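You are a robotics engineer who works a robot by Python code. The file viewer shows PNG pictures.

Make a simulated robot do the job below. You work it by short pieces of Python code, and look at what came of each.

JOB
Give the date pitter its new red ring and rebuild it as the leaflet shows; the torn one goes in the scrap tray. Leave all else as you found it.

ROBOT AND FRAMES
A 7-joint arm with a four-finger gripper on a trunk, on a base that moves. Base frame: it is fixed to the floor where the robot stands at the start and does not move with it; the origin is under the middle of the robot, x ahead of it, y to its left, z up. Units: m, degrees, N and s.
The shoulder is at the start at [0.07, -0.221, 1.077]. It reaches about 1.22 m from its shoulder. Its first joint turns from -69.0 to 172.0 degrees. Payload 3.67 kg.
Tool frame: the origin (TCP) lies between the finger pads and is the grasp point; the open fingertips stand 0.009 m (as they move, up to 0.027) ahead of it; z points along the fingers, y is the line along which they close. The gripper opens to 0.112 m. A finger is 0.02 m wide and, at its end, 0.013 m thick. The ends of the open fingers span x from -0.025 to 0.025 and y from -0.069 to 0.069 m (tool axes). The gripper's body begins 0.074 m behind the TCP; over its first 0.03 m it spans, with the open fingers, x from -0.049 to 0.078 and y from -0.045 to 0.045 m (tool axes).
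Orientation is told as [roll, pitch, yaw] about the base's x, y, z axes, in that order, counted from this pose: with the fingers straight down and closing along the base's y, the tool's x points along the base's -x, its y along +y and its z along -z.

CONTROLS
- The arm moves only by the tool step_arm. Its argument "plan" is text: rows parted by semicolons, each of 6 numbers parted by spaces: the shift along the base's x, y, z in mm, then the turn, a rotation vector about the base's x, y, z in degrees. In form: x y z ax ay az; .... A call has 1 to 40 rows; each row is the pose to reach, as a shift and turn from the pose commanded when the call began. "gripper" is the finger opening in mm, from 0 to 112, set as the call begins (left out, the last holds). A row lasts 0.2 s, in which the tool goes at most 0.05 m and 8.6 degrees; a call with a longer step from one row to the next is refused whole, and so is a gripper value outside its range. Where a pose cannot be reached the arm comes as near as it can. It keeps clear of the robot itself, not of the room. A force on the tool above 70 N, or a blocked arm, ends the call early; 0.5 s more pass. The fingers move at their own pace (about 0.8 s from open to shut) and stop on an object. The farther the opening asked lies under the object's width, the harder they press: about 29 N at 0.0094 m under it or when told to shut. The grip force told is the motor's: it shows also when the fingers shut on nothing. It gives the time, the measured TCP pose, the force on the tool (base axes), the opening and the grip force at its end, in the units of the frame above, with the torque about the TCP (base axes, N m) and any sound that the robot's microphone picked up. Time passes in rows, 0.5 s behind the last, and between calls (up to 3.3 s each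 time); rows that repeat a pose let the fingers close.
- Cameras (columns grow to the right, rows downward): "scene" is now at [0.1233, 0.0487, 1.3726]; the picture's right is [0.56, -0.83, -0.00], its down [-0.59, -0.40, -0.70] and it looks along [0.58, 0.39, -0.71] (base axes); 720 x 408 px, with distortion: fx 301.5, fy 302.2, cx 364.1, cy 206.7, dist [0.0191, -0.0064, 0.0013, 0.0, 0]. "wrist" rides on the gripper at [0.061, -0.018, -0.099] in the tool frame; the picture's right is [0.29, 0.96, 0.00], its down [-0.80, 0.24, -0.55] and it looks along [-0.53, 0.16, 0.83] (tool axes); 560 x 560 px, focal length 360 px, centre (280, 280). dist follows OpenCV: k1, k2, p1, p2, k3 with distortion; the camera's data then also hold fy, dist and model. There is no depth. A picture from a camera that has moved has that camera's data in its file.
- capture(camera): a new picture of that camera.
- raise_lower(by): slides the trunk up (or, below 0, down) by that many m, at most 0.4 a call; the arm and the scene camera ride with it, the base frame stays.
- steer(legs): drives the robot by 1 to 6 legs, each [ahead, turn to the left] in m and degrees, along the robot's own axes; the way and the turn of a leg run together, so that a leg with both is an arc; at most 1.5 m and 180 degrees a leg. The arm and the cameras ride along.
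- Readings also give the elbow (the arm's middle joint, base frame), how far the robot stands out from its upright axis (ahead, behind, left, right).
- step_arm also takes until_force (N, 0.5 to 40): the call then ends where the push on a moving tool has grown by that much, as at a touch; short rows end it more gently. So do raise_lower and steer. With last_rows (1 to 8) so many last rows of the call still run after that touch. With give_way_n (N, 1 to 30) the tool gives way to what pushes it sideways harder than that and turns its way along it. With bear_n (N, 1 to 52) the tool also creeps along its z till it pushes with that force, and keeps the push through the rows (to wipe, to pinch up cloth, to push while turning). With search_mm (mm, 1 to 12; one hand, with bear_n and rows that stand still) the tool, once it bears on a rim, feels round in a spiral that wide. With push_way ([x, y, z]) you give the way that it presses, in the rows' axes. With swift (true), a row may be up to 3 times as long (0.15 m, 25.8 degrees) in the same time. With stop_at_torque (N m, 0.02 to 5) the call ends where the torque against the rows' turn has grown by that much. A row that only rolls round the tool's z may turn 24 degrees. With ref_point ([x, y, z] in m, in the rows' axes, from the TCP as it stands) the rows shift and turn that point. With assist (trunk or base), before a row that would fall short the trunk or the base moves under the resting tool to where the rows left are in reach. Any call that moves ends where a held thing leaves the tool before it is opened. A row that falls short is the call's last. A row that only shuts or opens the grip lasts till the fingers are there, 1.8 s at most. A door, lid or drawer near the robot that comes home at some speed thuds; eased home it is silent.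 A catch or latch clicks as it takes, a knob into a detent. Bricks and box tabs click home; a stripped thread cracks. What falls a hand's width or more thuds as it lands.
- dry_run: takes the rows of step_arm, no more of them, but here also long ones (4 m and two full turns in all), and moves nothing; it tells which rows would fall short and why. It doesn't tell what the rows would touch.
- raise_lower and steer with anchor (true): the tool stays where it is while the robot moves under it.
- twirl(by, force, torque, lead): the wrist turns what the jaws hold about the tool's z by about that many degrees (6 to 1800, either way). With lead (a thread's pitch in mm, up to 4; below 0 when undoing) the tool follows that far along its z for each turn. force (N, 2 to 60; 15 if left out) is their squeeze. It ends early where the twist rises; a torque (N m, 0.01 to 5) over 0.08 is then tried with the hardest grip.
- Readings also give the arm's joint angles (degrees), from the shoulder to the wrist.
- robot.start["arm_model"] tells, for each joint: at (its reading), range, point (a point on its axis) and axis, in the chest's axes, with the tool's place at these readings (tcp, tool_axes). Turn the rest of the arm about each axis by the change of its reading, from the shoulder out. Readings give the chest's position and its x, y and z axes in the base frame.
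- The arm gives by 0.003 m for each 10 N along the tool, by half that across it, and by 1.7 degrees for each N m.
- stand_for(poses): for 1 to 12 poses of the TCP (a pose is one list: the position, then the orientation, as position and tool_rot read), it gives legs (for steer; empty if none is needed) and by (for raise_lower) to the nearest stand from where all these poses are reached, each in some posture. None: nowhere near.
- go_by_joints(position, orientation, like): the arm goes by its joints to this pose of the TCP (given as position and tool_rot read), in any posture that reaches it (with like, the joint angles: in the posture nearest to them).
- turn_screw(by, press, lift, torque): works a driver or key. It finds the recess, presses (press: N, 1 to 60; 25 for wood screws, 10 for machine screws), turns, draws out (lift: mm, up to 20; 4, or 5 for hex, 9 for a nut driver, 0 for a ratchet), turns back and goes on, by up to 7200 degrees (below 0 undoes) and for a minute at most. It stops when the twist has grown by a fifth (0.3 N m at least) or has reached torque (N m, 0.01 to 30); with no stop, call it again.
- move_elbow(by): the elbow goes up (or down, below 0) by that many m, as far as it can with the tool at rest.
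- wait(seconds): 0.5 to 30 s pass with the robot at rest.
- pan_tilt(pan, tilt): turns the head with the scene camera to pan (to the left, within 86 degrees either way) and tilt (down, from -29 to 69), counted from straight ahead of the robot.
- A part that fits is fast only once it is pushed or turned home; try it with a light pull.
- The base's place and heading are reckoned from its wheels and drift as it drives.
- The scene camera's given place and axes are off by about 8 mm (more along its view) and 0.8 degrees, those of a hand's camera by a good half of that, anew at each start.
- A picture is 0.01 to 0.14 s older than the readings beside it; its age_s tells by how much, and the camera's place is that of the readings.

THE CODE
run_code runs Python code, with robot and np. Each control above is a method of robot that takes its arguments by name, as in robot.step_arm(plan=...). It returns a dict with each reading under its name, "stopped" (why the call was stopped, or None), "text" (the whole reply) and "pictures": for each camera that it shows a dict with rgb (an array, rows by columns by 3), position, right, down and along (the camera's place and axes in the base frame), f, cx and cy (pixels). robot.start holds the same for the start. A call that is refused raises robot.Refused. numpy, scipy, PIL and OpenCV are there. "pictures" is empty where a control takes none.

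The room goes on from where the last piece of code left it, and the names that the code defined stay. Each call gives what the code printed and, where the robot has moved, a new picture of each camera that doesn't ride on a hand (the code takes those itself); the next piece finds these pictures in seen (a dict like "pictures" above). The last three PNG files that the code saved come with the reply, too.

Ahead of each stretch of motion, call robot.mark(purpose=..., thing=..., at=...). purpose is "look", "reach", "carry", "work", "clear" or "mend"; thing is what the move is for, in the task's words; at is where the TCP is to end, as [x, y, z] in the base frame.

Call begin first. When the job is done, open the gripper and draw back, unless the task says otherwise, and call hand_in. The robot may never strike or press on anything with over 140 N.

Request:
begin()

```text
The code runs in /workdir/runs/start0.
t: 0.0
position: [0.6287, -0.1846, 1.1866]
tool_rot: [0.0, 0.0, 0.0]
ft_force: [-0.1, 0.0, 0.5]
moment: [0.01, -0.02, 0.01]
opening: 0.1118
grasp_force: 0.1
joint angles: [169.6, 11.6, 14.1, 107.6, -15.0, -65.6, 18.4]
elbow: [0.1953, -0.3182, 1.5731]
trunk travel left (down, up): [-0.525, 0.315]
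robot x, y, heading: [0.0011, -0.0012, 0.1]
stands out: [0.689, 0.28, 0.3, 0.394]
chest position: [0.0005, -0.0009, 1.0773]
chest axes: [[1.0, 0.0, -0.0001], [0.0, 1.0, 0.0003], [0.0001, -0.0003, 1.0]]
head pan, tilt: [33.9, 45.6]
at 0 s; pictures: scene
```

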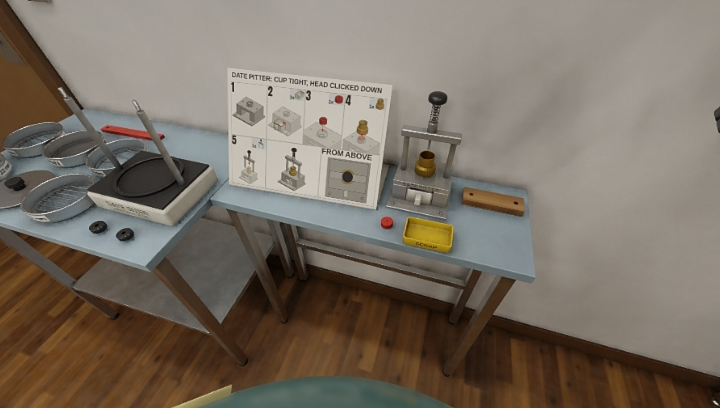

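```python
from PIL import Image
import cv2
print(robot.start.keys())
print(robot.start['arm_model'])
p=robot.start['pictures']['scene']
print({k:v for k,v in p.items() if k!='rgb'})
def crop(p,box,s,name):
    im=Image.fromarray(p['rgb'] if isinstance(p,dict) else p).crop(box)
    im=im.resize((int(im.width*s),int(im.height*s)),Image.BICUBIC); im.save(name)
crop(p,(215,55,405,220),6,'a.png')
crop(p,(370,80,540,270),6,'b.png')
w=robot.capture(camera='wrist')
print(w.keys())
w=w['pictures']['wrist']
Image.fromarray(w['rgb']).save('c.png')
print({k:v for k,v in w.items() if k!='rgb'})
```

```text
dict_keys(['stopped', 'text', 't', 'position', 'tool_rot', 'ft_force', 'moment', 'opening', 'grasp_force', 'joint angles', 'elbow', 'trunk travel left (down, up)', 'robot x, y, heading', 'stands out', 'chest position', 'chest axes', 'head pan, tilt', 'pictures', 'arm_model'])
{'at': [169.6, 11.61, 14.07, 107.64, -15.02, -65.6, 18.44], 'range': [[-66.0, 170.0], [-23.0, 147.0], [-147.0, 147.0], [2.0, 144.0], [-164.0, 164.0], [-115.0, 115.0], [-172.0, 172.0]], 'point': [[0.0699, -0.1358, 0.0001], [0.0699, -0.2211, 0.0002], [0.0974, -0.2525, 0.1505], [0.197, -0.317, 0.4965], [0.3465, -0.2771, 0.4653], [0.6286, -0.1832, 0.3305], [0.6286, -0.1832, 0.2755]], 'axis': [[0.0, -1.0, 0.0003], [0.9836, -0.0001, -0.1805], [0.1768, -0.201, 0.9635], [-0.2039, 0.9502, 0.2356], [0.8641, 0.2878, -0.4129], [0.3162, -0.9487, 0.0003], [0.0002, -0.0003, -1.0]], 'slides': [False, False, False, False, False, False, False], 'tcp': [0.6286, -0.1832, 0.109], 'tool_axes': [[-1.0, 0.0, -0.0002], [0.0, 1.0, -0.0003], [0.0002, -0.0003, -1.0]]}
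{'position': array([0.1233, 0.0487, 1.3726]), 'right': array([ 5.572e-01, -8.303e-01, -3.000e-04]), 'down': array([-0.5935, -0.398 , -0.6995]), 'along': array([ 0.5807,  0.39  , -0.7146]), 'f': 301.5, 'cx': 364.1, 'cy': 206.7, 'fy': 302.2, 'dist': array([ 0.0191, -0.0064,  0.0013,  0.    ,  0.    ]), 'model': 'radial', 'age_s': 0.053}
dict_keys(['stopped', 'text', 'taken', 'pictures'])
{'position': array([ 0.5668, -0.2012,  1.2853]), 'right': array([-2.883e-01,  9.575e-01, -2.000e-04]), 'down': array([0.7969, 0.2399, 0.5545]), 'along': array([ 0.5309,  0.1597, -0.8323]), 'f': 360.1, 'cx': 280.0, 'cy': 280.0, 'age_s': 0.052}
at 0 s; pictures: a.png, b.png, c.png
```

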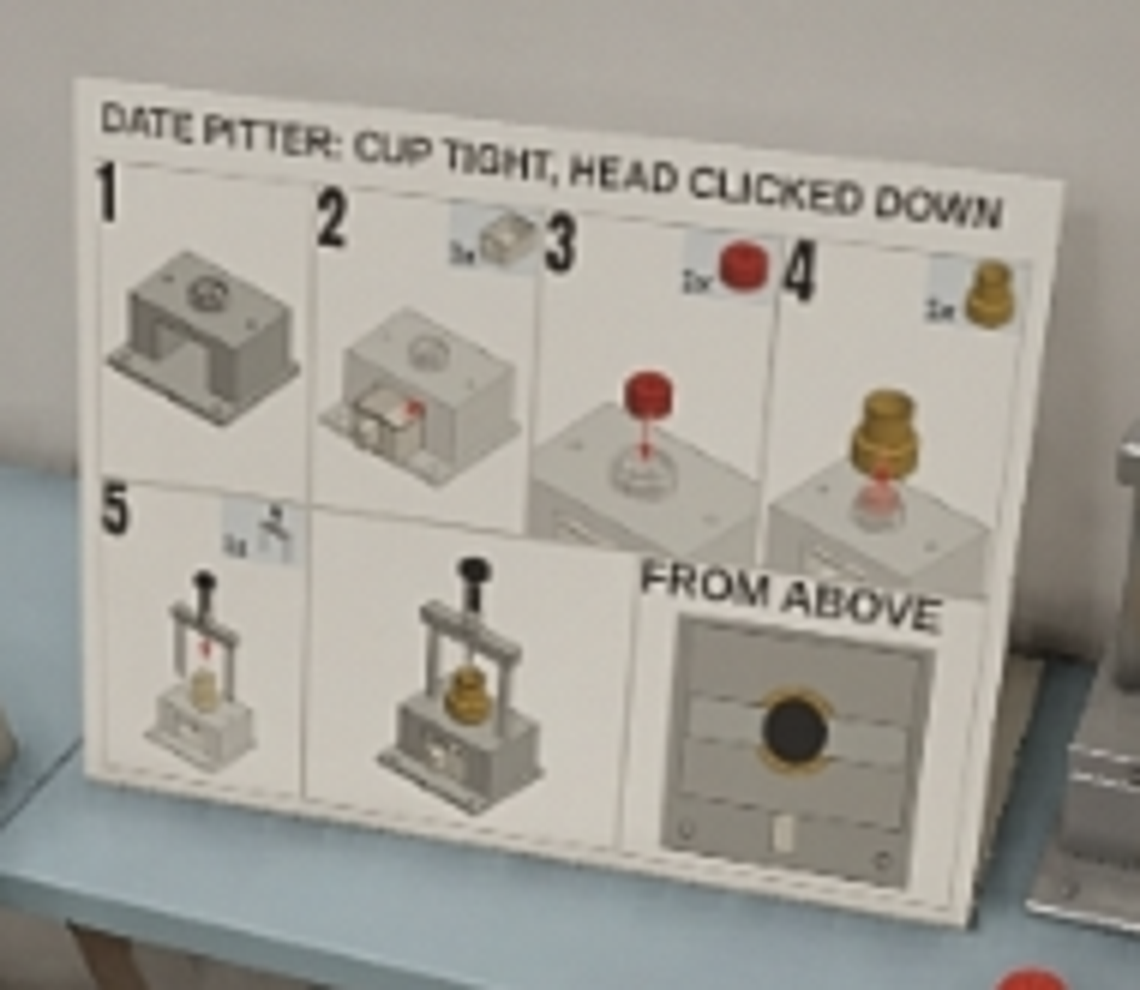

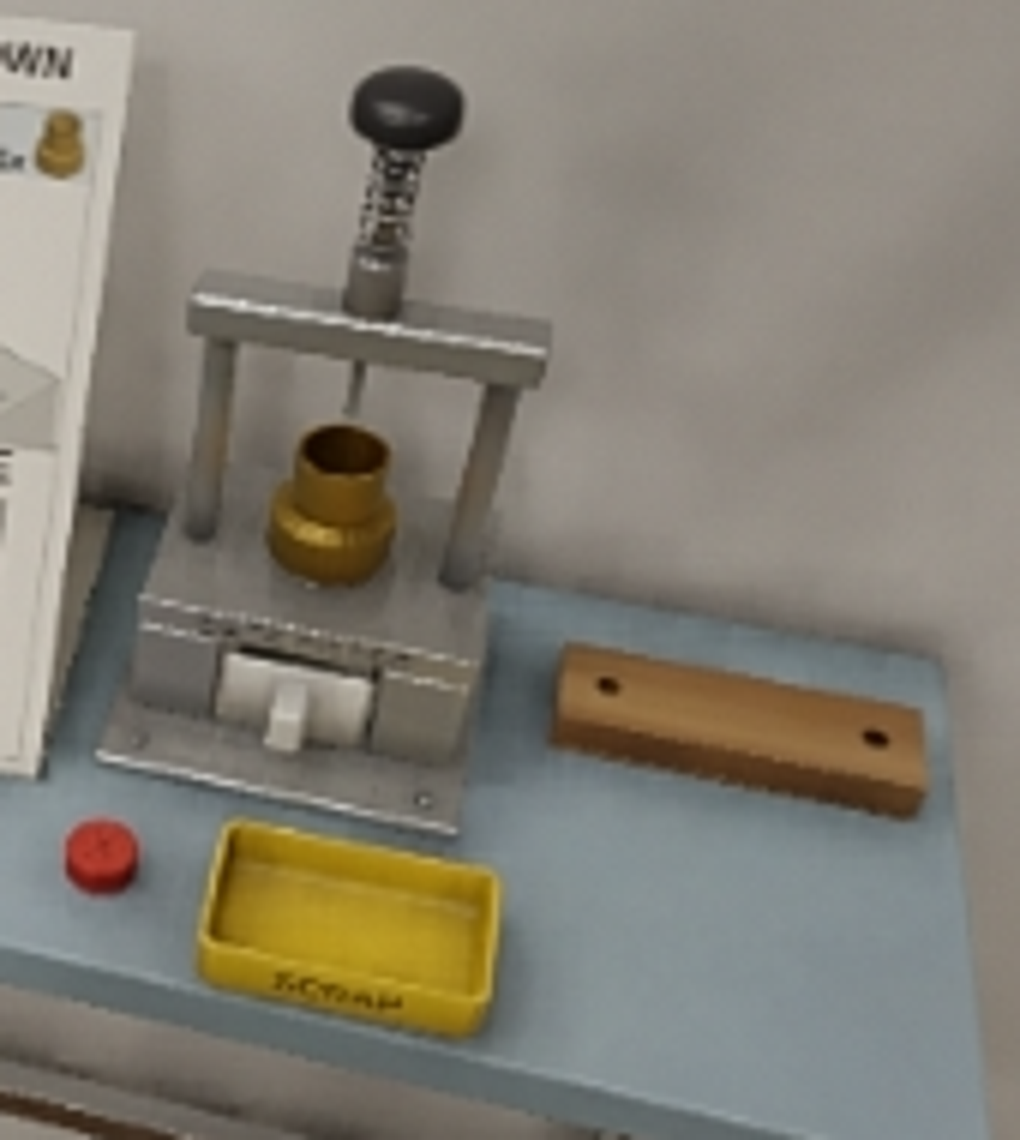

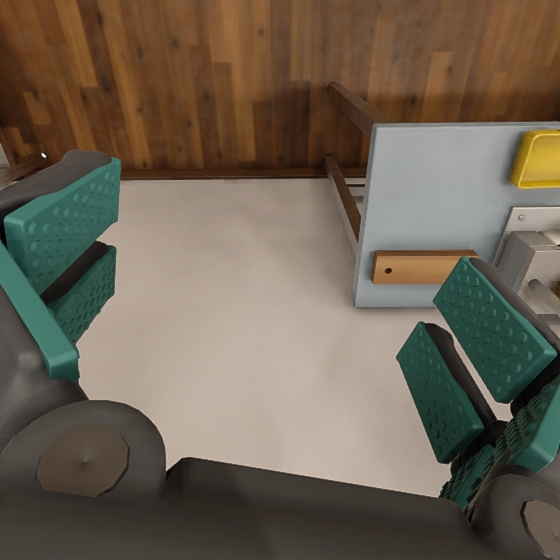

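```python
from scipy.spatial.transform import Rotation as Rot
def ray(p,uv):
    u,v=uv
    if 'dist' in p and p.get('dist') is not None:
        K=np.array([[p['f'],0,p['cx']],[0,p.get('fy',p['f']),p['cy']],[0,0,1.]])
        x,y=cv2.undistortPoints(np.array([[[u,v]]],float),K,np.array(p['dist'],float))[0,0]
    else:
        x,y=(u-p['cx'])/p['f'],(v-p['cy'])/p['f']
    d=np.array(p['right'])*x+np.array(p['down'])*y+np.array(p['along'])
    return np.array(p['position']),d/np.linalg.norm(d)
def proj(p,X):
    X=np.atleast_2d(X)-np.array(p['position'])
    c=np.stack([X@p['right'],X@p['down'],X@p['along']],1)
    K=np.array([[p['f'],0,p['cx']],[0,p.get('fy',p['f']),p['cy']],[0,0,1.]])
    d=np.array(p['dist'],float) if p.get('dist') is not None else np.zeros(5)
    return cv2.projectPoints(c,np.zeros(3),np.zeros(3),K,d)[0][:,0].squeeze()
def tri(*obs):
    A=np.zeros((3,3));b=np.zeros(3);R=[]
    for p,uv in obs:
        o,d=ray(p,uv);M=np.eye(3)-np.outer(d,d);A+=M;b+=M@o;R.append((o,M))
    X=np.linalg.solve(A,b)
    return X.round(4),[round(float(np.linalg.norm(M@(X-o)))*1000,1) for o,M in R]
def onz(p,uv,z):
    o,d=ray(p,uv);return (o+d*(z-o[2])/d[2]).round(4)
s0=p;w0=w
def bp(x,y): return (370+(x+.5)/6-.5,80+(y+.5)/6-.5)
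print('FR',tri((s0,(535,278)),(w0,(373,124))))
print('BR',tri((s0,(527,189)),(w0,(355,306))))
print('hole R',tri((s0,bp(875,738)),(w0,(388,270.5))))
print('screw R',tri((s0,bp(424,798)),(w0,(521,217.5))))
crop(w0,(340,100,560,340),4,'a.png')
```

```text
FR (array([ 0.6175, -0.0632,  0.7978]), [0.3, 0.3])
BR (array([0.8795, 0.0215, 0.8161]), [0.2, 0.2])
hole R (array([0.7937, 0.0347, 0.8291]), [1.5, 1.5])
screw R (array([0.6672, 0.1816, 0.8155]), [0.9, 0.9])
at 0 s; pictures: a.png
```

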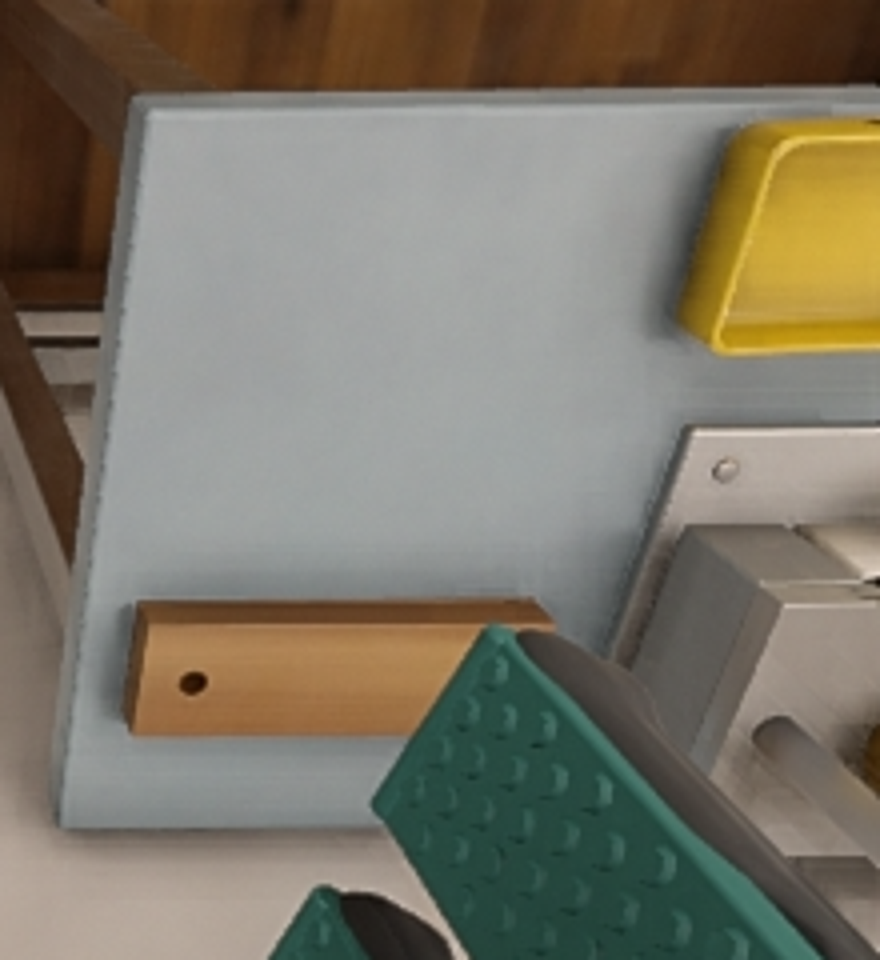

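```python
for n,uv,z in [('ring',bp(101,845),0.82),('trayFL',bp(200,940),0.83),('trayFR',bp(487,1000),0.83),('trayBR',bp(500,873),0.83),('trayBL',bp(228,822),0.83),
  ('plateFL',bp(98,755),0.812),('plateFR',bp(458,830),0.812),('holeL',bp(608,685),0.829),('holeR',bp(875,738),0.829),('tblFR',(535,278),.805),('tblFL',(211,200),.805)]:
    print(n,onz(s0,uv,z))
def wp(x,y): return (340+(x+.5)/4-.5,100+(y+.5)/4-.5)
print('plateFR',tri((s0,bp(458,830)),(w0,wp(686,426))))
print('topFR',tri((s0,bp(478,662)),(w0,wp(782,602))))
print('legR base',tri((s0,bp(458,578)),(w0,wp(775,738))))
print('trayBR',tri((s0,bp(500,873)),(w0,wp(715,352))))
for z in [0.87,0.88,0.89]:
  print(z,onz(s0,bp(458,578),z),onz(s0,bp(200,530),z),onz(s0,bp(330,555),z))
c=(onz(s0,bp(458,578),.875)+onz(s0,bp(200,530),.875))/2
for z in np.arange(0.87,1.12,0.02):
    uv=proj(s0,[c[0],c[1],z]); print(round(z,3),((uv-[370,80]+.5)*6).round())
```

```text
ring [0.5638 0.2786 0.82  ]
trayFL [0.5352 0.218  0.83  ]
trayFR [0.5697 0.116  0.83  ]
trayBR [0.6311 0.1359 0.83  ]
trayBL [0.5954 0.238  0.83  ]
plateFL [0.6145 0.3099 0.812 ]
plateFR [0.6606 0.1625 0.812 ]
holeL [0.761  0.1389 0.829 ]
holeR [0.7921 0.0338 0.829 ]
tblFR [ 0.6116 -0.0615  0.805 ]
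tblFL [0.377  0.7137 0.805 ]
plateFR (array([0.6583, 0.1615, 0.8133]), [0.9, 0.9])
topFR (array([0.6879, 0.179 , 0.8774]), [0.2, 0.2])
legR base (array([0.7311, 0.2069, 0.8804]), [1.4, 1.4])
trayBR (array([0.6288, 0.1363, 0.8339]), [1.3, 1.3])
0.87 [0.7421 0.2092 0.87  ] [0.7093 0.3175 0.87  ] [0.7256 0.2619 0.87  ]
0.88 [0.7297 0.206  0.88  ] [0.6977 0.3122 0.88  ] [0.7136 0.2576 0.88  ]
0.89 [0.7174 0.2028 0.89  ] [0.686  0.3068 0.89  ] [0.7016 0.2534 0.89  ]
0.87 [326. 563.]
0.89 [332. 527.]
0.91 [339. 489.]
0.93 [347. 449.]
0.95 [354. 409.]
0.97 [362. 366.]
0.99 [370. 322.]
1.01 [378. 276.]
1.03 [387. 228.]
1.05 [396. 177.]
1.07 [406. 125.]
1.09 [416.  70.]
1.11 [426.  12.]
at 0 s; pictures: none, as the robot has not moved
```

```python
ang=np.radians(17.0)
N=np.array([np.cos(ang),np.sin(ang),0]);T=np.array([-np.sin(ang),np.cos(ang),0]);Z=np.array([0,0,1.])
C0=np.array([0.714,0.259,0])
def loc(X): X=np.array(X)-C0; return np.array([X@N,X@T,X[2]]).round(4)
def glob(n,t,z): return C0+n*N+t*T+z*Z
for uv in [(130,170),(320,168.5),(130,178.5),(320,177)]:
    print(uv,loc(onz(w0,uv,0)),loc(onz(w0,uv,0.08)))
for uv in [(500,349),(700,407),(330,298)]:
    print(uv,loc(onz(s0,uv,0)))
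def ap(x,y): return (215+(x+.5)/6-.5,55+(y+.5)/6-.5)
print('leaflet BR',loc(onz(s0,ap(968,925),.805)),'BL',loc(onz(s0,ap(85,778),.805)),'back',loc(onz(s0,ap(1045,660),.805)))
for z in [1.0,1.05,1.08,1.1]: print(z,loc(onz(s0,ap(1065,182),z)),loc(onz(s0,ap(75,78),z)))
print('tbl',loc([0.8795,0.0215,.8]),loc([0.6116,-0.0615,.8]),loc([0.377,0.7137,.8]))
print('rest',loc([0.761,0.1389,0.829]),loc([0.7921,0.0338,0.829]),'ring',loc([0.5638,0.2786,0.82]),'tray',loc([0.5352,0.218,0.83]),loc([0.6311,0.1359,0.83]))
crop(s0,(280,240,720,408),2.5,'a.png')
R0=np.diag([-1.,1,-1])
def Rof(rpy): return Rot.from_euler('xyz',rpy,degrees=True).as_matrix()@R0
def rpyof(R): return Rot.from_matrix(R@R0.T).as_euler('xyz',degrees=True)
import inspect
print([m for m in dir(robot) if not m.startswith('_')])
```

```text
(130, 170) [ 0.1076 -0.9333  0.    ] [ 0.0837 -0.9     0.08  ]
(320, 168.5) [ 0.1052 -0.2567  0.    ] [ 0.0815 -0.2654  0.08  ]
(130, 178.5) [ 0.1382 -0.9406  0.    ] [ 0.1125 -0.9067  0.08  ]
(320, 177) [ 0.1356 -0.2549  0.    ] [ 0.1101 -0.2637  0.08  ]
(500, 349) [ 0.0064 -0.452   0.    ]
(700, 407) [ 0.0103 -1.1794  0.    ]
(330, 298) [0.0125 0.3406 0.    ]
leaflet BR [-0.0929  0.1012  0.805 ] BL [-0.1206  0.5256  0.805 ] back [0.0988 0.1131 0.805 ]
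1.0 [0.2093 0.1418 1.    ] [0.1793 0.6626 1.    ]
1.05 [0.0971 0.119  1.05  ] [0.0712 0.5699 1.05  ]
1.08 [0.0299 0.1053 1.08  ] [0.0063 0.5143 1.08  ]
1.1 [-0.0151  0.0961  1.1   ] [-0.0369  0.4771  1.1   ]
tbl [ 0.0888 -0.2755  0.8   ] [-0.1916 -0.2766  0.8   ] [-0.1893  0.5334  0.8   ]
rest [ 0.0098 -0.1286  0.829 ] [ 0.0088 -0.2382  0.829 ] ring [-0.1379  0.0627  0.82  ] tray [-0.183   0.0131  0.83  ] [-0.1153 -0.0935  0.83  ]
['Refused', 'start']
at 0 s; pictures: a.png
```

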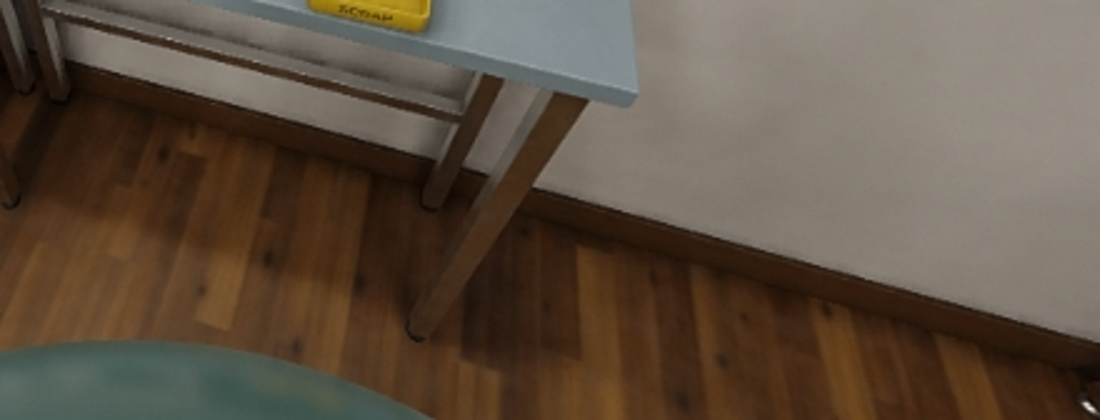

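```python
from scipy.spatial.transform import Slerp
st={'p':np.array(robot.start['position'],float),'R':Rof(robot.start['tool_rot']),'last':robot.start}
def rows_for(wps,vmax=0.04,amax=7.0,ease=True,p0=None,R0_=None):
    p0=st['p'] if p0 is None else p0; Rs=st['R'] if R0_ is None else R0_
    P=[p0]+[np.array(w[0],float) for w in wps]; RR=[Rs]+[w[1] for w in wps]
    L=[max(np.linalg.norm(P[i+1]-P[i])/vmax,np.degrees(Rot.from_matrix(RR[i+1]@RR[i].T).magnitude())/amax,1e-6) for i in range(len(wps))]
    S=np.concatenate([[0],np.cumsum(L)]); tot=S[-1]
    if ease and tot>1.5:
        n=int(np.ceil(tot+1.2)); w=np.ones(n); w[0]=0.45; w[-1]=0.35
    else:
        n=max(1,int(np.ceil(tot))); w=np.ones(n)
    s=np.cumsum(w)/w.sum()*tot; s[-1]=tot
    sl=Slerp(S,Rot.from_matrix(np.array(RR)))
    out=[]
    for si in s:
        si=min(si,tot)
        pp=np.array([np.interp(si,S,[q[k] for q in P]) for k in range(3)])
        rv=(sl(si)*Rot.from_matrix(Rs).inv()).as_rotvec(degrees=True)
        out.append(np.concatenate([(pp-p0)*1000,rv]))
    return out
def txt(rows): return '; '.join(' '.join('%.2f'%v for v in r) for r in rows)
def show(r):
    print('t',r.get('t'),'loc',loc(r['position']),'rot',r['tool_rot'],'F',r['ft_force'],'M',r['moment'],'open',r['opening'],'gf',r['grasp_force'],'q',r['joint angles'],'stopped',r['stopped'])
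    for l in r['text'].split('\n'):
        if not any(l.startswith(k) for k in ['t:','position','tool_rot','ft_force','moment','opening','grasp_force','joint angles','elbow','trunk travel','robot x','stands out','chest','head pan']): print('  |',l)
def sync(r): st['p']=np.array(r['position'],float); st['R']=Rof(r['tool_rot']); st['last']=r
def go(wps,vmax=0.04,amax=7.0,hold=0,ease=True,**kw):
    rows=rows_for(wps,vmax,amax,ease); rows+= [rows[-1]]*hold
    r=robot.step_arm(plan=txt(rows),**kw)
    st['last']=r
    if r['stopped'] or any(k in kw for k in('give_way_n','bear_n')): sync(r)
    else: st['p']=np.array(wps[-1][0],float); st['R']=wps[-1][1]
    show(r); return r
def dry(wps):
    rows=rows_for(wps,0.3,45,False)
    print(robot.dry_run(plan=txt(rows))['text'])
def cap(name=None,cam='wrist',s=2):
    w=robot.capture(camera=cam)['pictures'][cam]
    w['tcp']=np.array(st['last']['position']); w['R']=Rof(st['last']['tool_rot'])
    if name: crop(w,(0,0,w['rgb'].shape[1],w['rgb'].shape[0]),s,name)
    return w
Rg=Rof([0,-50,107])
dry([(glob(-0.10,-0.19,1.12),Rof([0,-22,58])),(glob(0,-0.10,1.08),Rg),(glob(0,-0.01,0.995),Rg),(glob(0,-0.01,1.06),Rg),(glob(0.01,-0.19,1.06),Rg),(glob(0.01,-0.19,0.945),Rg),(glob(0.01,-0.27,1.04),Rg),(glob(0,0,1.0),Rof([0,0,17])),(glob(0,0,.9),Rof([0,0,17]))])
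```

```text
every row is in reach
at 0 s; pictures: scene
```

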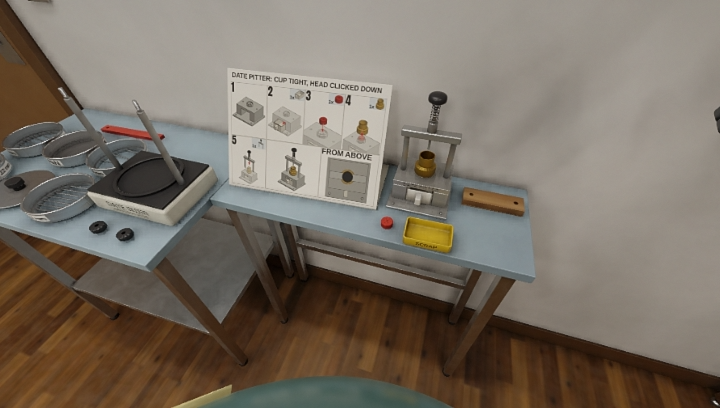

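```python
robot.mark(purpose='reach',thing="the date pitter's head",at=list(glob(0,-0.01,0.995)))
r=go([(glob(-0.10,-0.17,1.10),Rof([0,-22,58]))])
w1=cap('a.png')
s1=cap(None,'scene'); crop(s1,(340,0,640,270),4,'b.png')
```

```text
t 2.7 loc [-0.1008 -0.1689  1.0991] rot [-0.3, -21.9, 58.2] F [-0.3, -0.1, 0.6] M [-0.03, -0.01, -0.01] open 0.1118 gf 0.1 q [152.9, 12.9, 39.0, 109.6, -25.6, -37.9, -12.3] stopped None
  | joints allow a turn about the tool's z of: [160.0, -190.0]
at 3 s; pictures: scene, a.png, b.png
```

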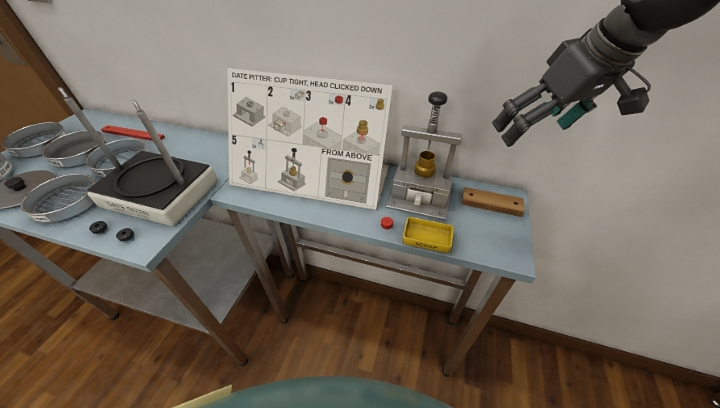

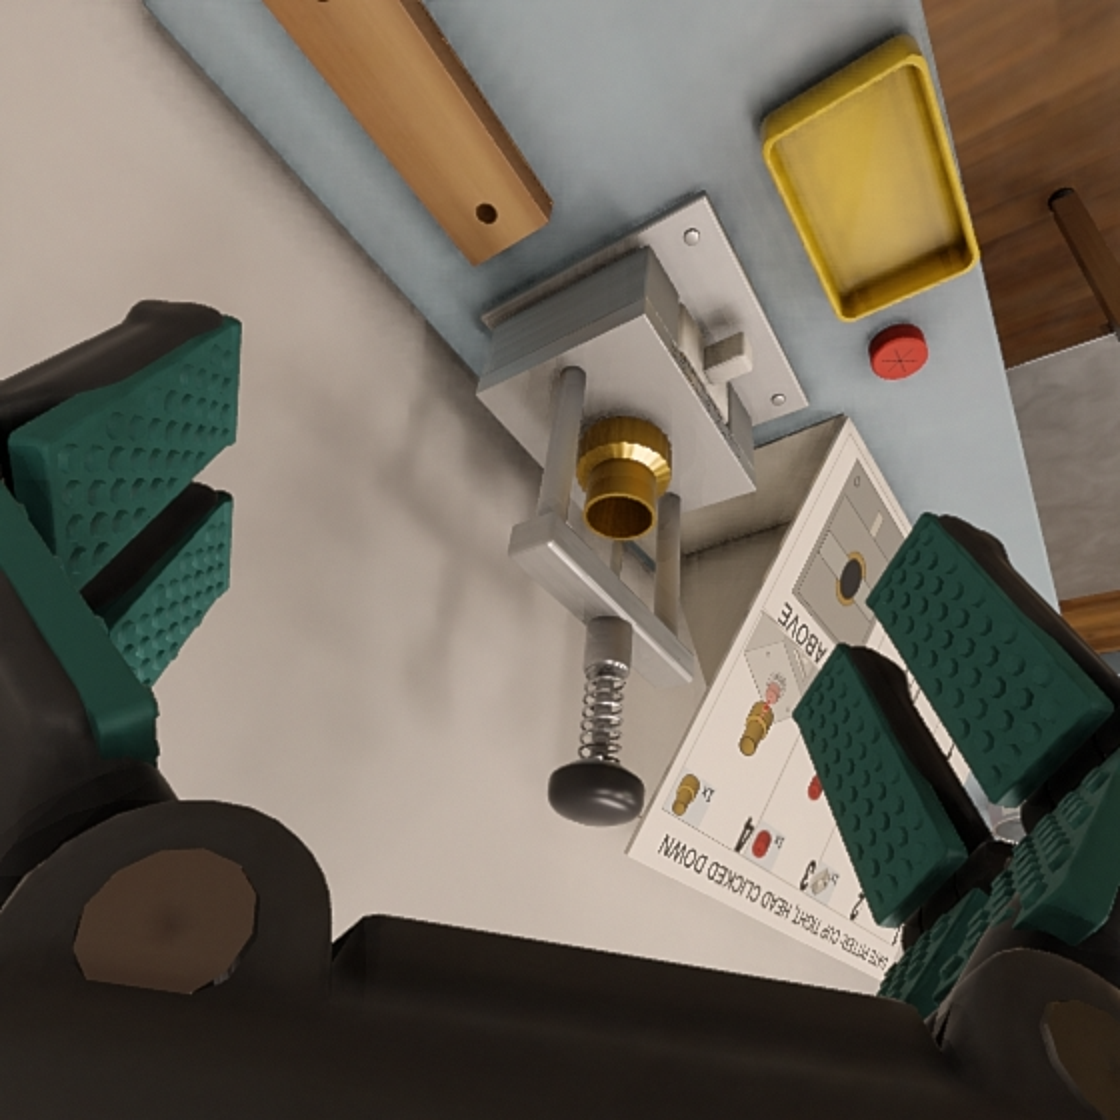

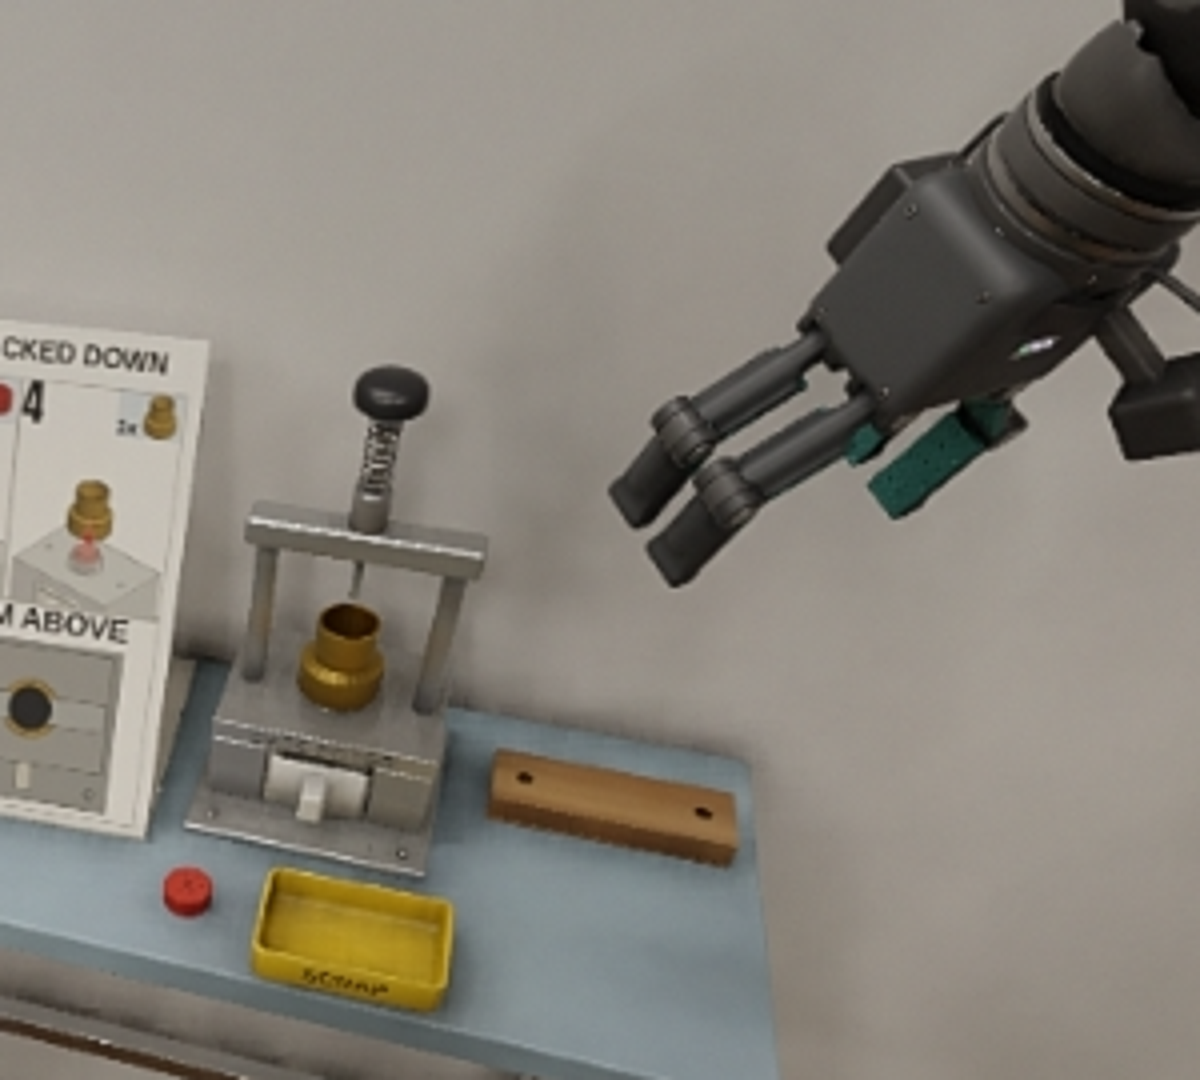

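```python
from PIL import ImageDraw
def gridcrop(p,box,s,name,step=10,pts=None):
    im=Image.fromarray(p['rgb']).crop(box); im=im.resize((im.width*s,im.height*s),Image.BICUBIC)
    d=ImageDraw.Draw(im)
    for u in range((box[0]//step+1)*step,box[2],step):
        x=(u-box[0]+.5)*s-.5; d.line([(x,0),(x,8)],fill='cyan'); d.text((x-8,9),str(u),fill='cyan')
    for v in range((box[1]//step+1)*step,box[3],step):
        y=(v-box[1]+.5)*s-.5; d.line([(0,y),(8,y)],fill='cyan'); d.text((10,y-5),str(v),fill='cyan')
    if pts is not None:
        for uv in np.atleast_2d(pts):
            x=(uv[0]-box[0]+.5)*s-.5;y=(uv[1]-box[1]+.5)*s-.5
            d.ellipse([x-1.3,y-1.3,x+1.3,y+1.3],fill=(0,255,0))
    im.save(name)
def cp(box,s): return lambda x,y:(box[0]+(x+.5)/s-.5,box[1]+(y+.5)/s-.5)
gridcrop(w1,(220,80,420,280),6,'a.png'); A=cp((220,80),6)
gridcrop(w1,(220,230,420,430),6,'b.png'); B=cp((220,230),6)
# average a few scene frames for a cleaner picture
fr=[robot.capture(camera='scene')['pictures']['scene'] for i in range(6)]
s1=dict(fr[0]); s1['rgb']=np.mean([f['rgb'] for f in fr],0).astype(np.uint8)
gridcrop(s1,(375,85,535,255),7,'c.png'); Cc=cp((375,85),7)
print(s1['position'],s0['position'],s1['along'],s0['along'])
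```

```text
[0.1232 0.0488 1.3732] [0.1233 0.0487 1.3726] [ 0.5808  0.3899 -0.7146] [ 0.5807  0.39   -0.7146]
at 3 s; pictures: a.png, b.png, c.png
```

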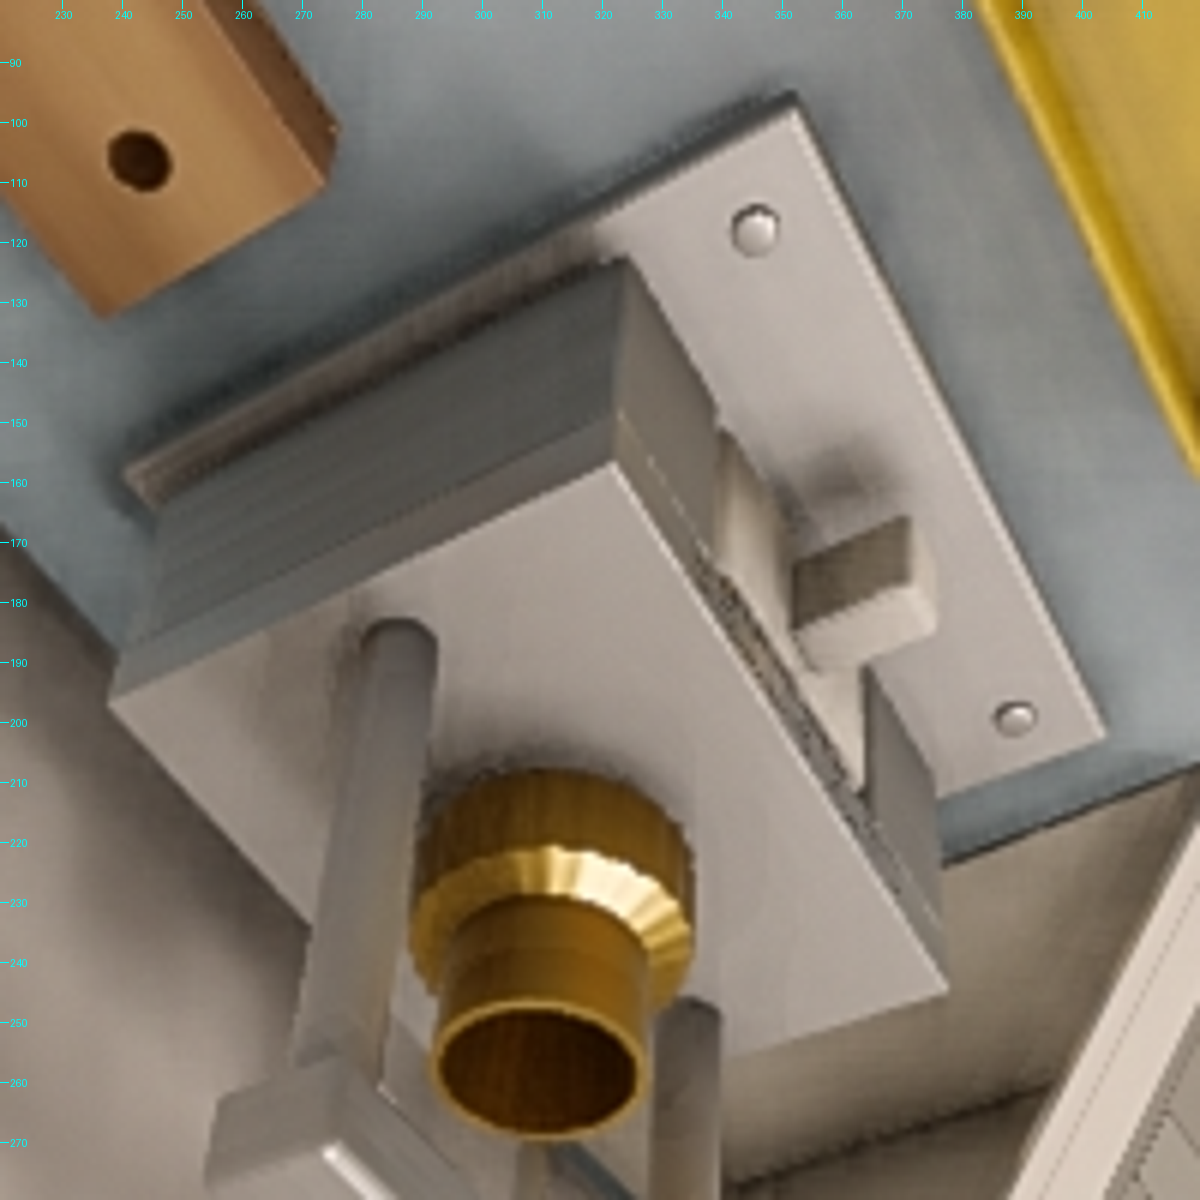

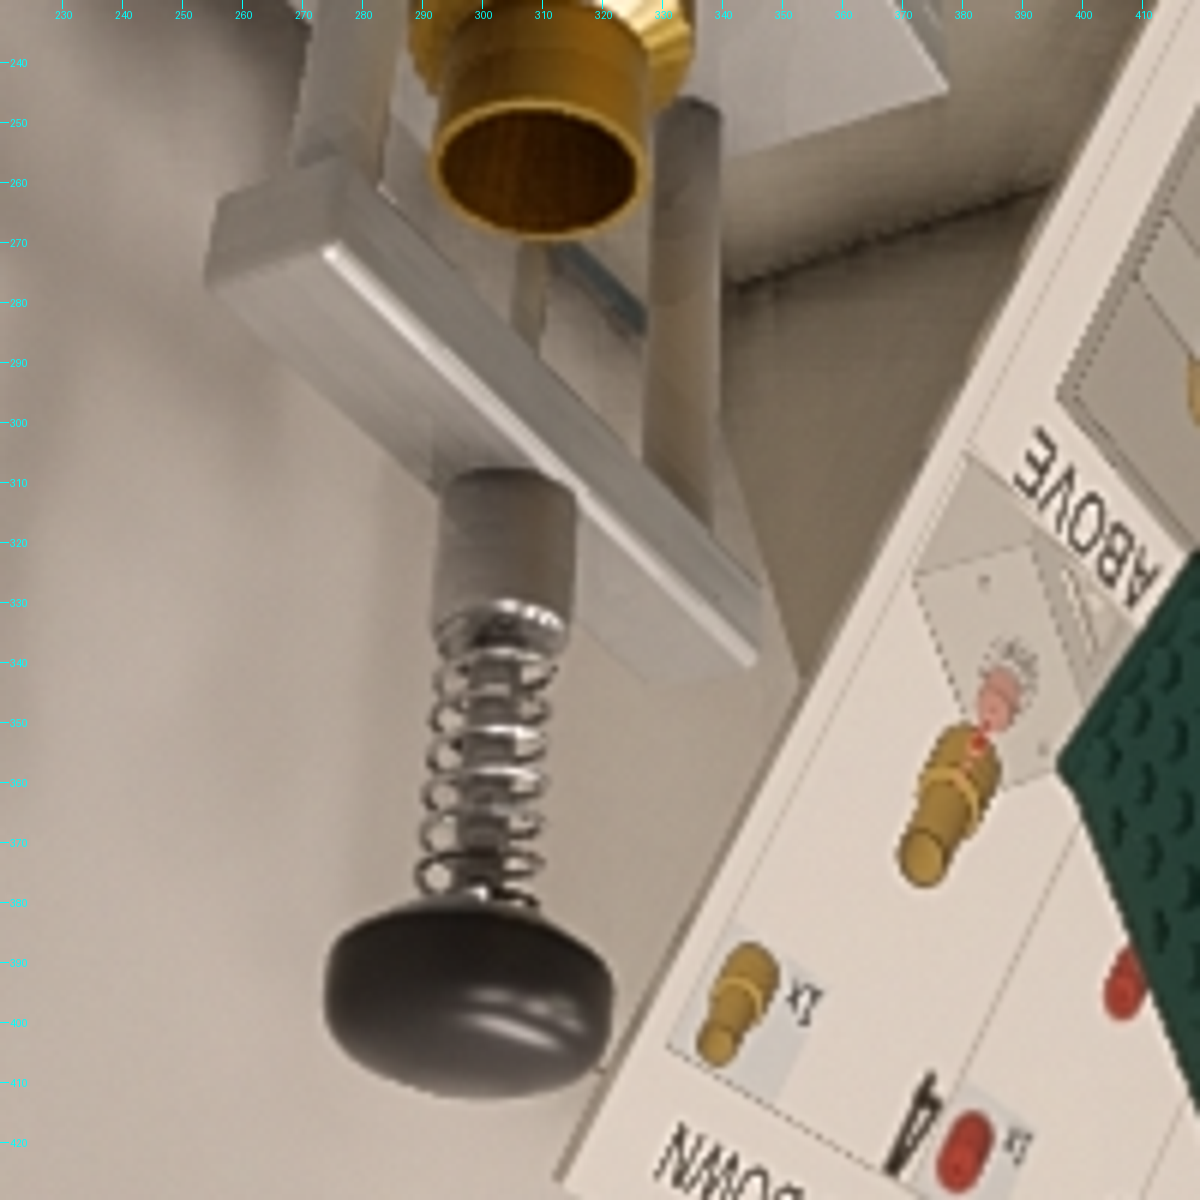

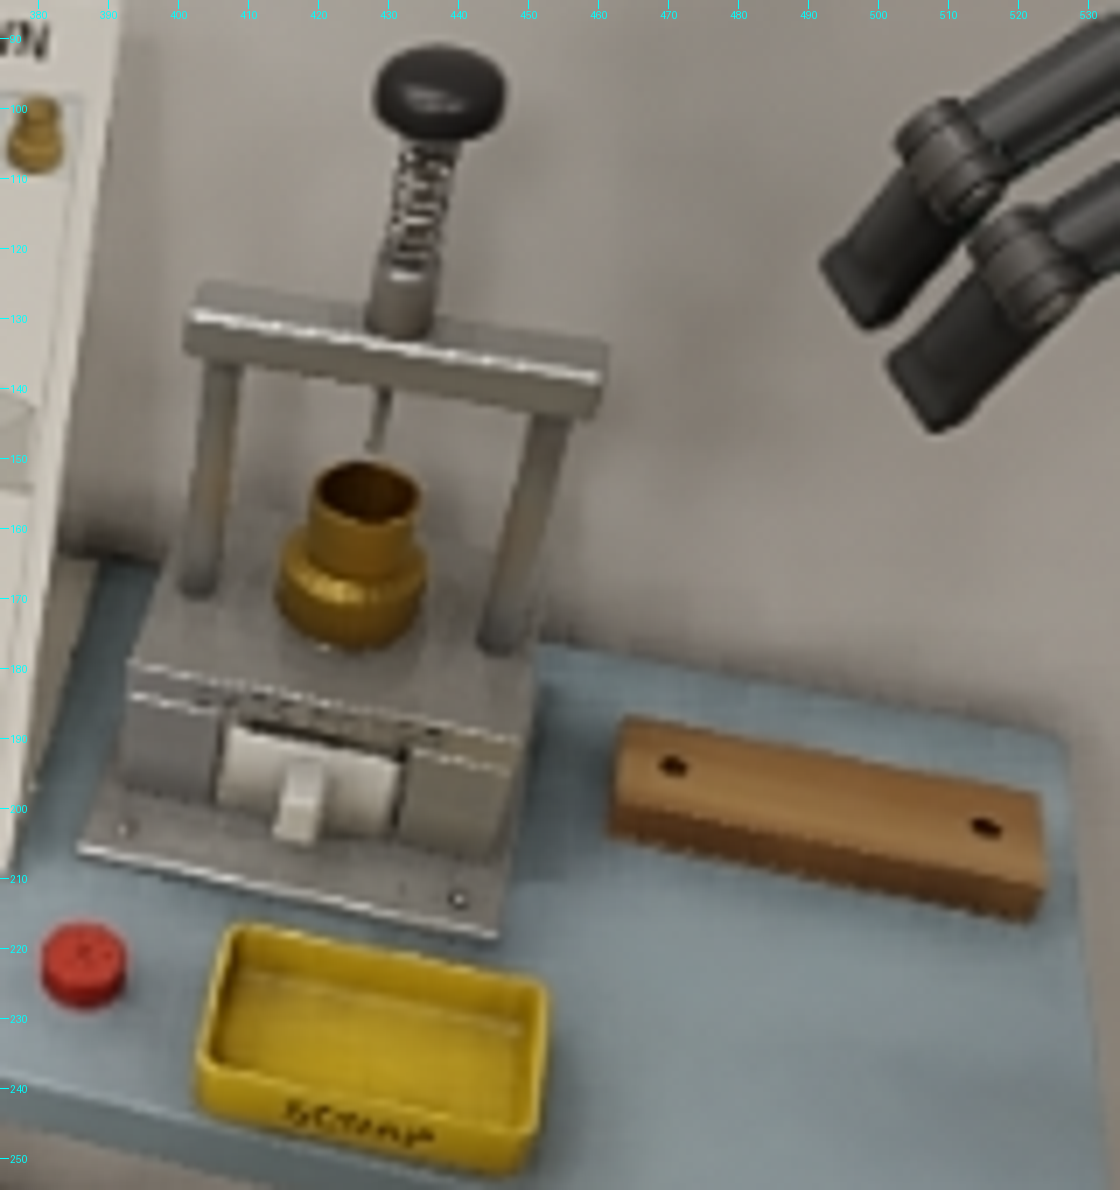

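```python
obs={
'holeL':[(w1,A(140,160)),(s1,Cc(674,766))],
'holeR':[(w0,wp(193,683)),(s1,Cc(986,827))],
'screwR':[(w1,A(756,230)),(s1,Cc(458,899)),(w0,wp(725,469))],
'screwL':[(w1,A(1015,718)),(s1,Cc(127,828))],
'plateFR':[(w1,A(797,108)),(s1,Cc(497,937)),(w0,wp(686,426))],
'plateFL':[(w1,A(1107,736)),(s1,Cc(79,848))],
'topFR':[(w1,A(613,464)),(s1,Cc(523,738)),(w0,wp(782,602))],
'topFL':[(w1,A(948,990)),(s1,Cc(130,661))],
'cuptop':[(w1,A(539,1070)),(s1,Cc(367,492))],
'knob':[(w1,B(468,998)),(s1,Cc(440,93))],
'barFR':[(w1,B(330,254)),(s1,Cc(600,378))],
'barFL':[(w1,B(752,662)),(s1,Cc(190,314))],
'ring':[(w1,(449.5,180)),(s1,Cc(85,953))],
}
for k,o in obs.items():
    X,e=tri(*o); print(k,loc(X),e)
gridcrop(w1,(410,140,490,220),12,'a.png')
```

```text
holeL [ 0.0065 -0.1275  0.8324] [0.9, 0.9]
holeR [ 0.0105 -0.2381  0.8293] [1.3, 1.3]
screwR [-0.0692 -0.0598  0.8163] [1.6, 0.9, 1.6]
screwL [-0.0715  0.0622  0.8188] [0.4, 0.4]
plateFR [-0.0833 -0.0757  0.8143] [2.6, 0.3, 2.4]
plateFL [-0.0856  0.077   0.8173] [0.2, 0.2]
topFR [-0.0498 -0.0688  0.879 ] [1.5, 0.2, 1.4]
topFL [-0.0513  0.0697  0.8802] [0.6, 0.6]
cuptop [-2.700e-03  2.000e-04  9.345e-01] [0.8, 0.8]
knob [-1.6000e-03  4.0000e-04  1.0778e+00] [1.6, 1.6]
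barFR [-0.0129 -0.0652  0.9997] [0.2, 0.2]
barFL [-0.0116  0.067   0.998 ] [0.8, 0.8]
ring [-0.1411  0.0615  0.8239] [0.5, 0.5]
at 3 s; pictures: a.png
```

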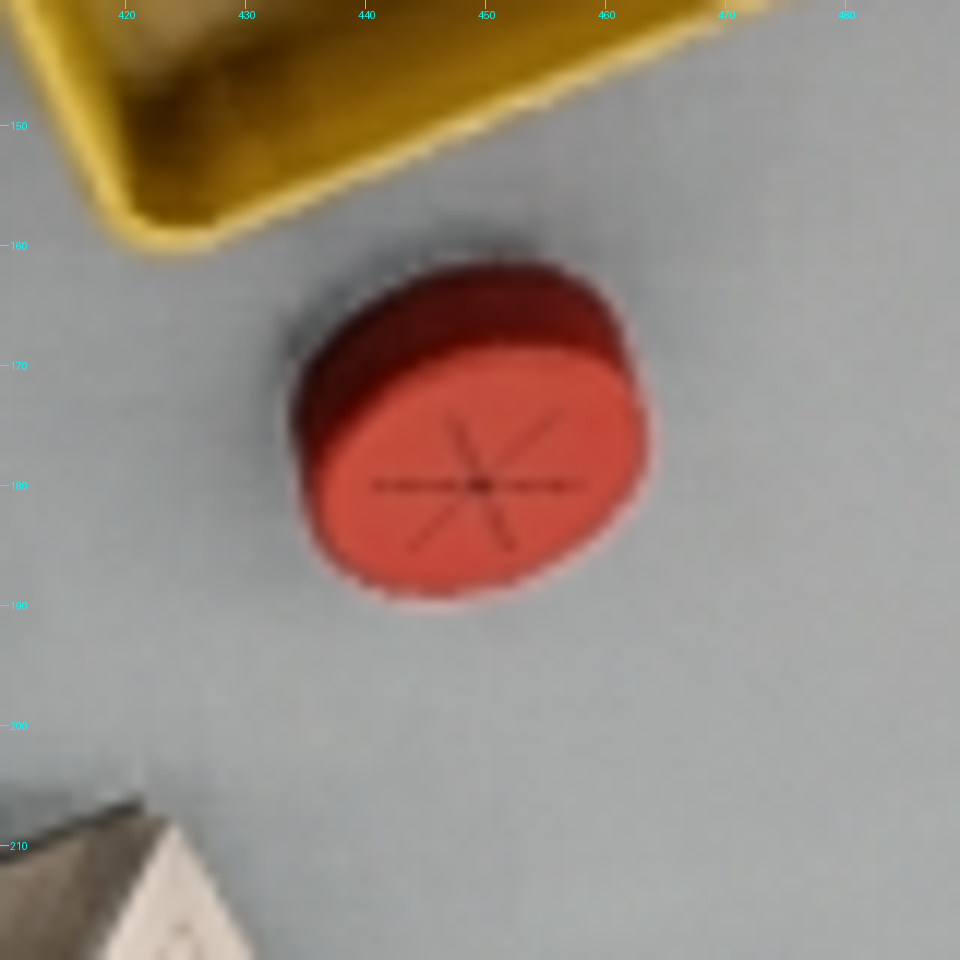

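```python
Rg=Rof([0,-45,107])
r=go([(glob(-0.02,-0.105,1.07),Rof([0,-41,98])),(glob(-0.002,-0.068,1.055),Rg)],gripper=56)
w2=cap('a.png')
s2=cap(None,'scene'); crop(s2,(340,0,640,270),4,'b.png')
```

```text
t 5.1 loc [-0.0044 -0.0651  1.0533] rot [0.4, -45.1, 106.8] F [0.2, 0.6, 0.5] M [-0.03, 0.02, 0.04] open 0.0555 gf 0.0 q [116.2, 19.2, 67.9, 88.9, -24.5, -50.9, -62.7] stopped None
  | joints allow a turn about the tool's z of: [270.0, -130.0]
at 5 s; pictures: scene, a.png, b.png
```

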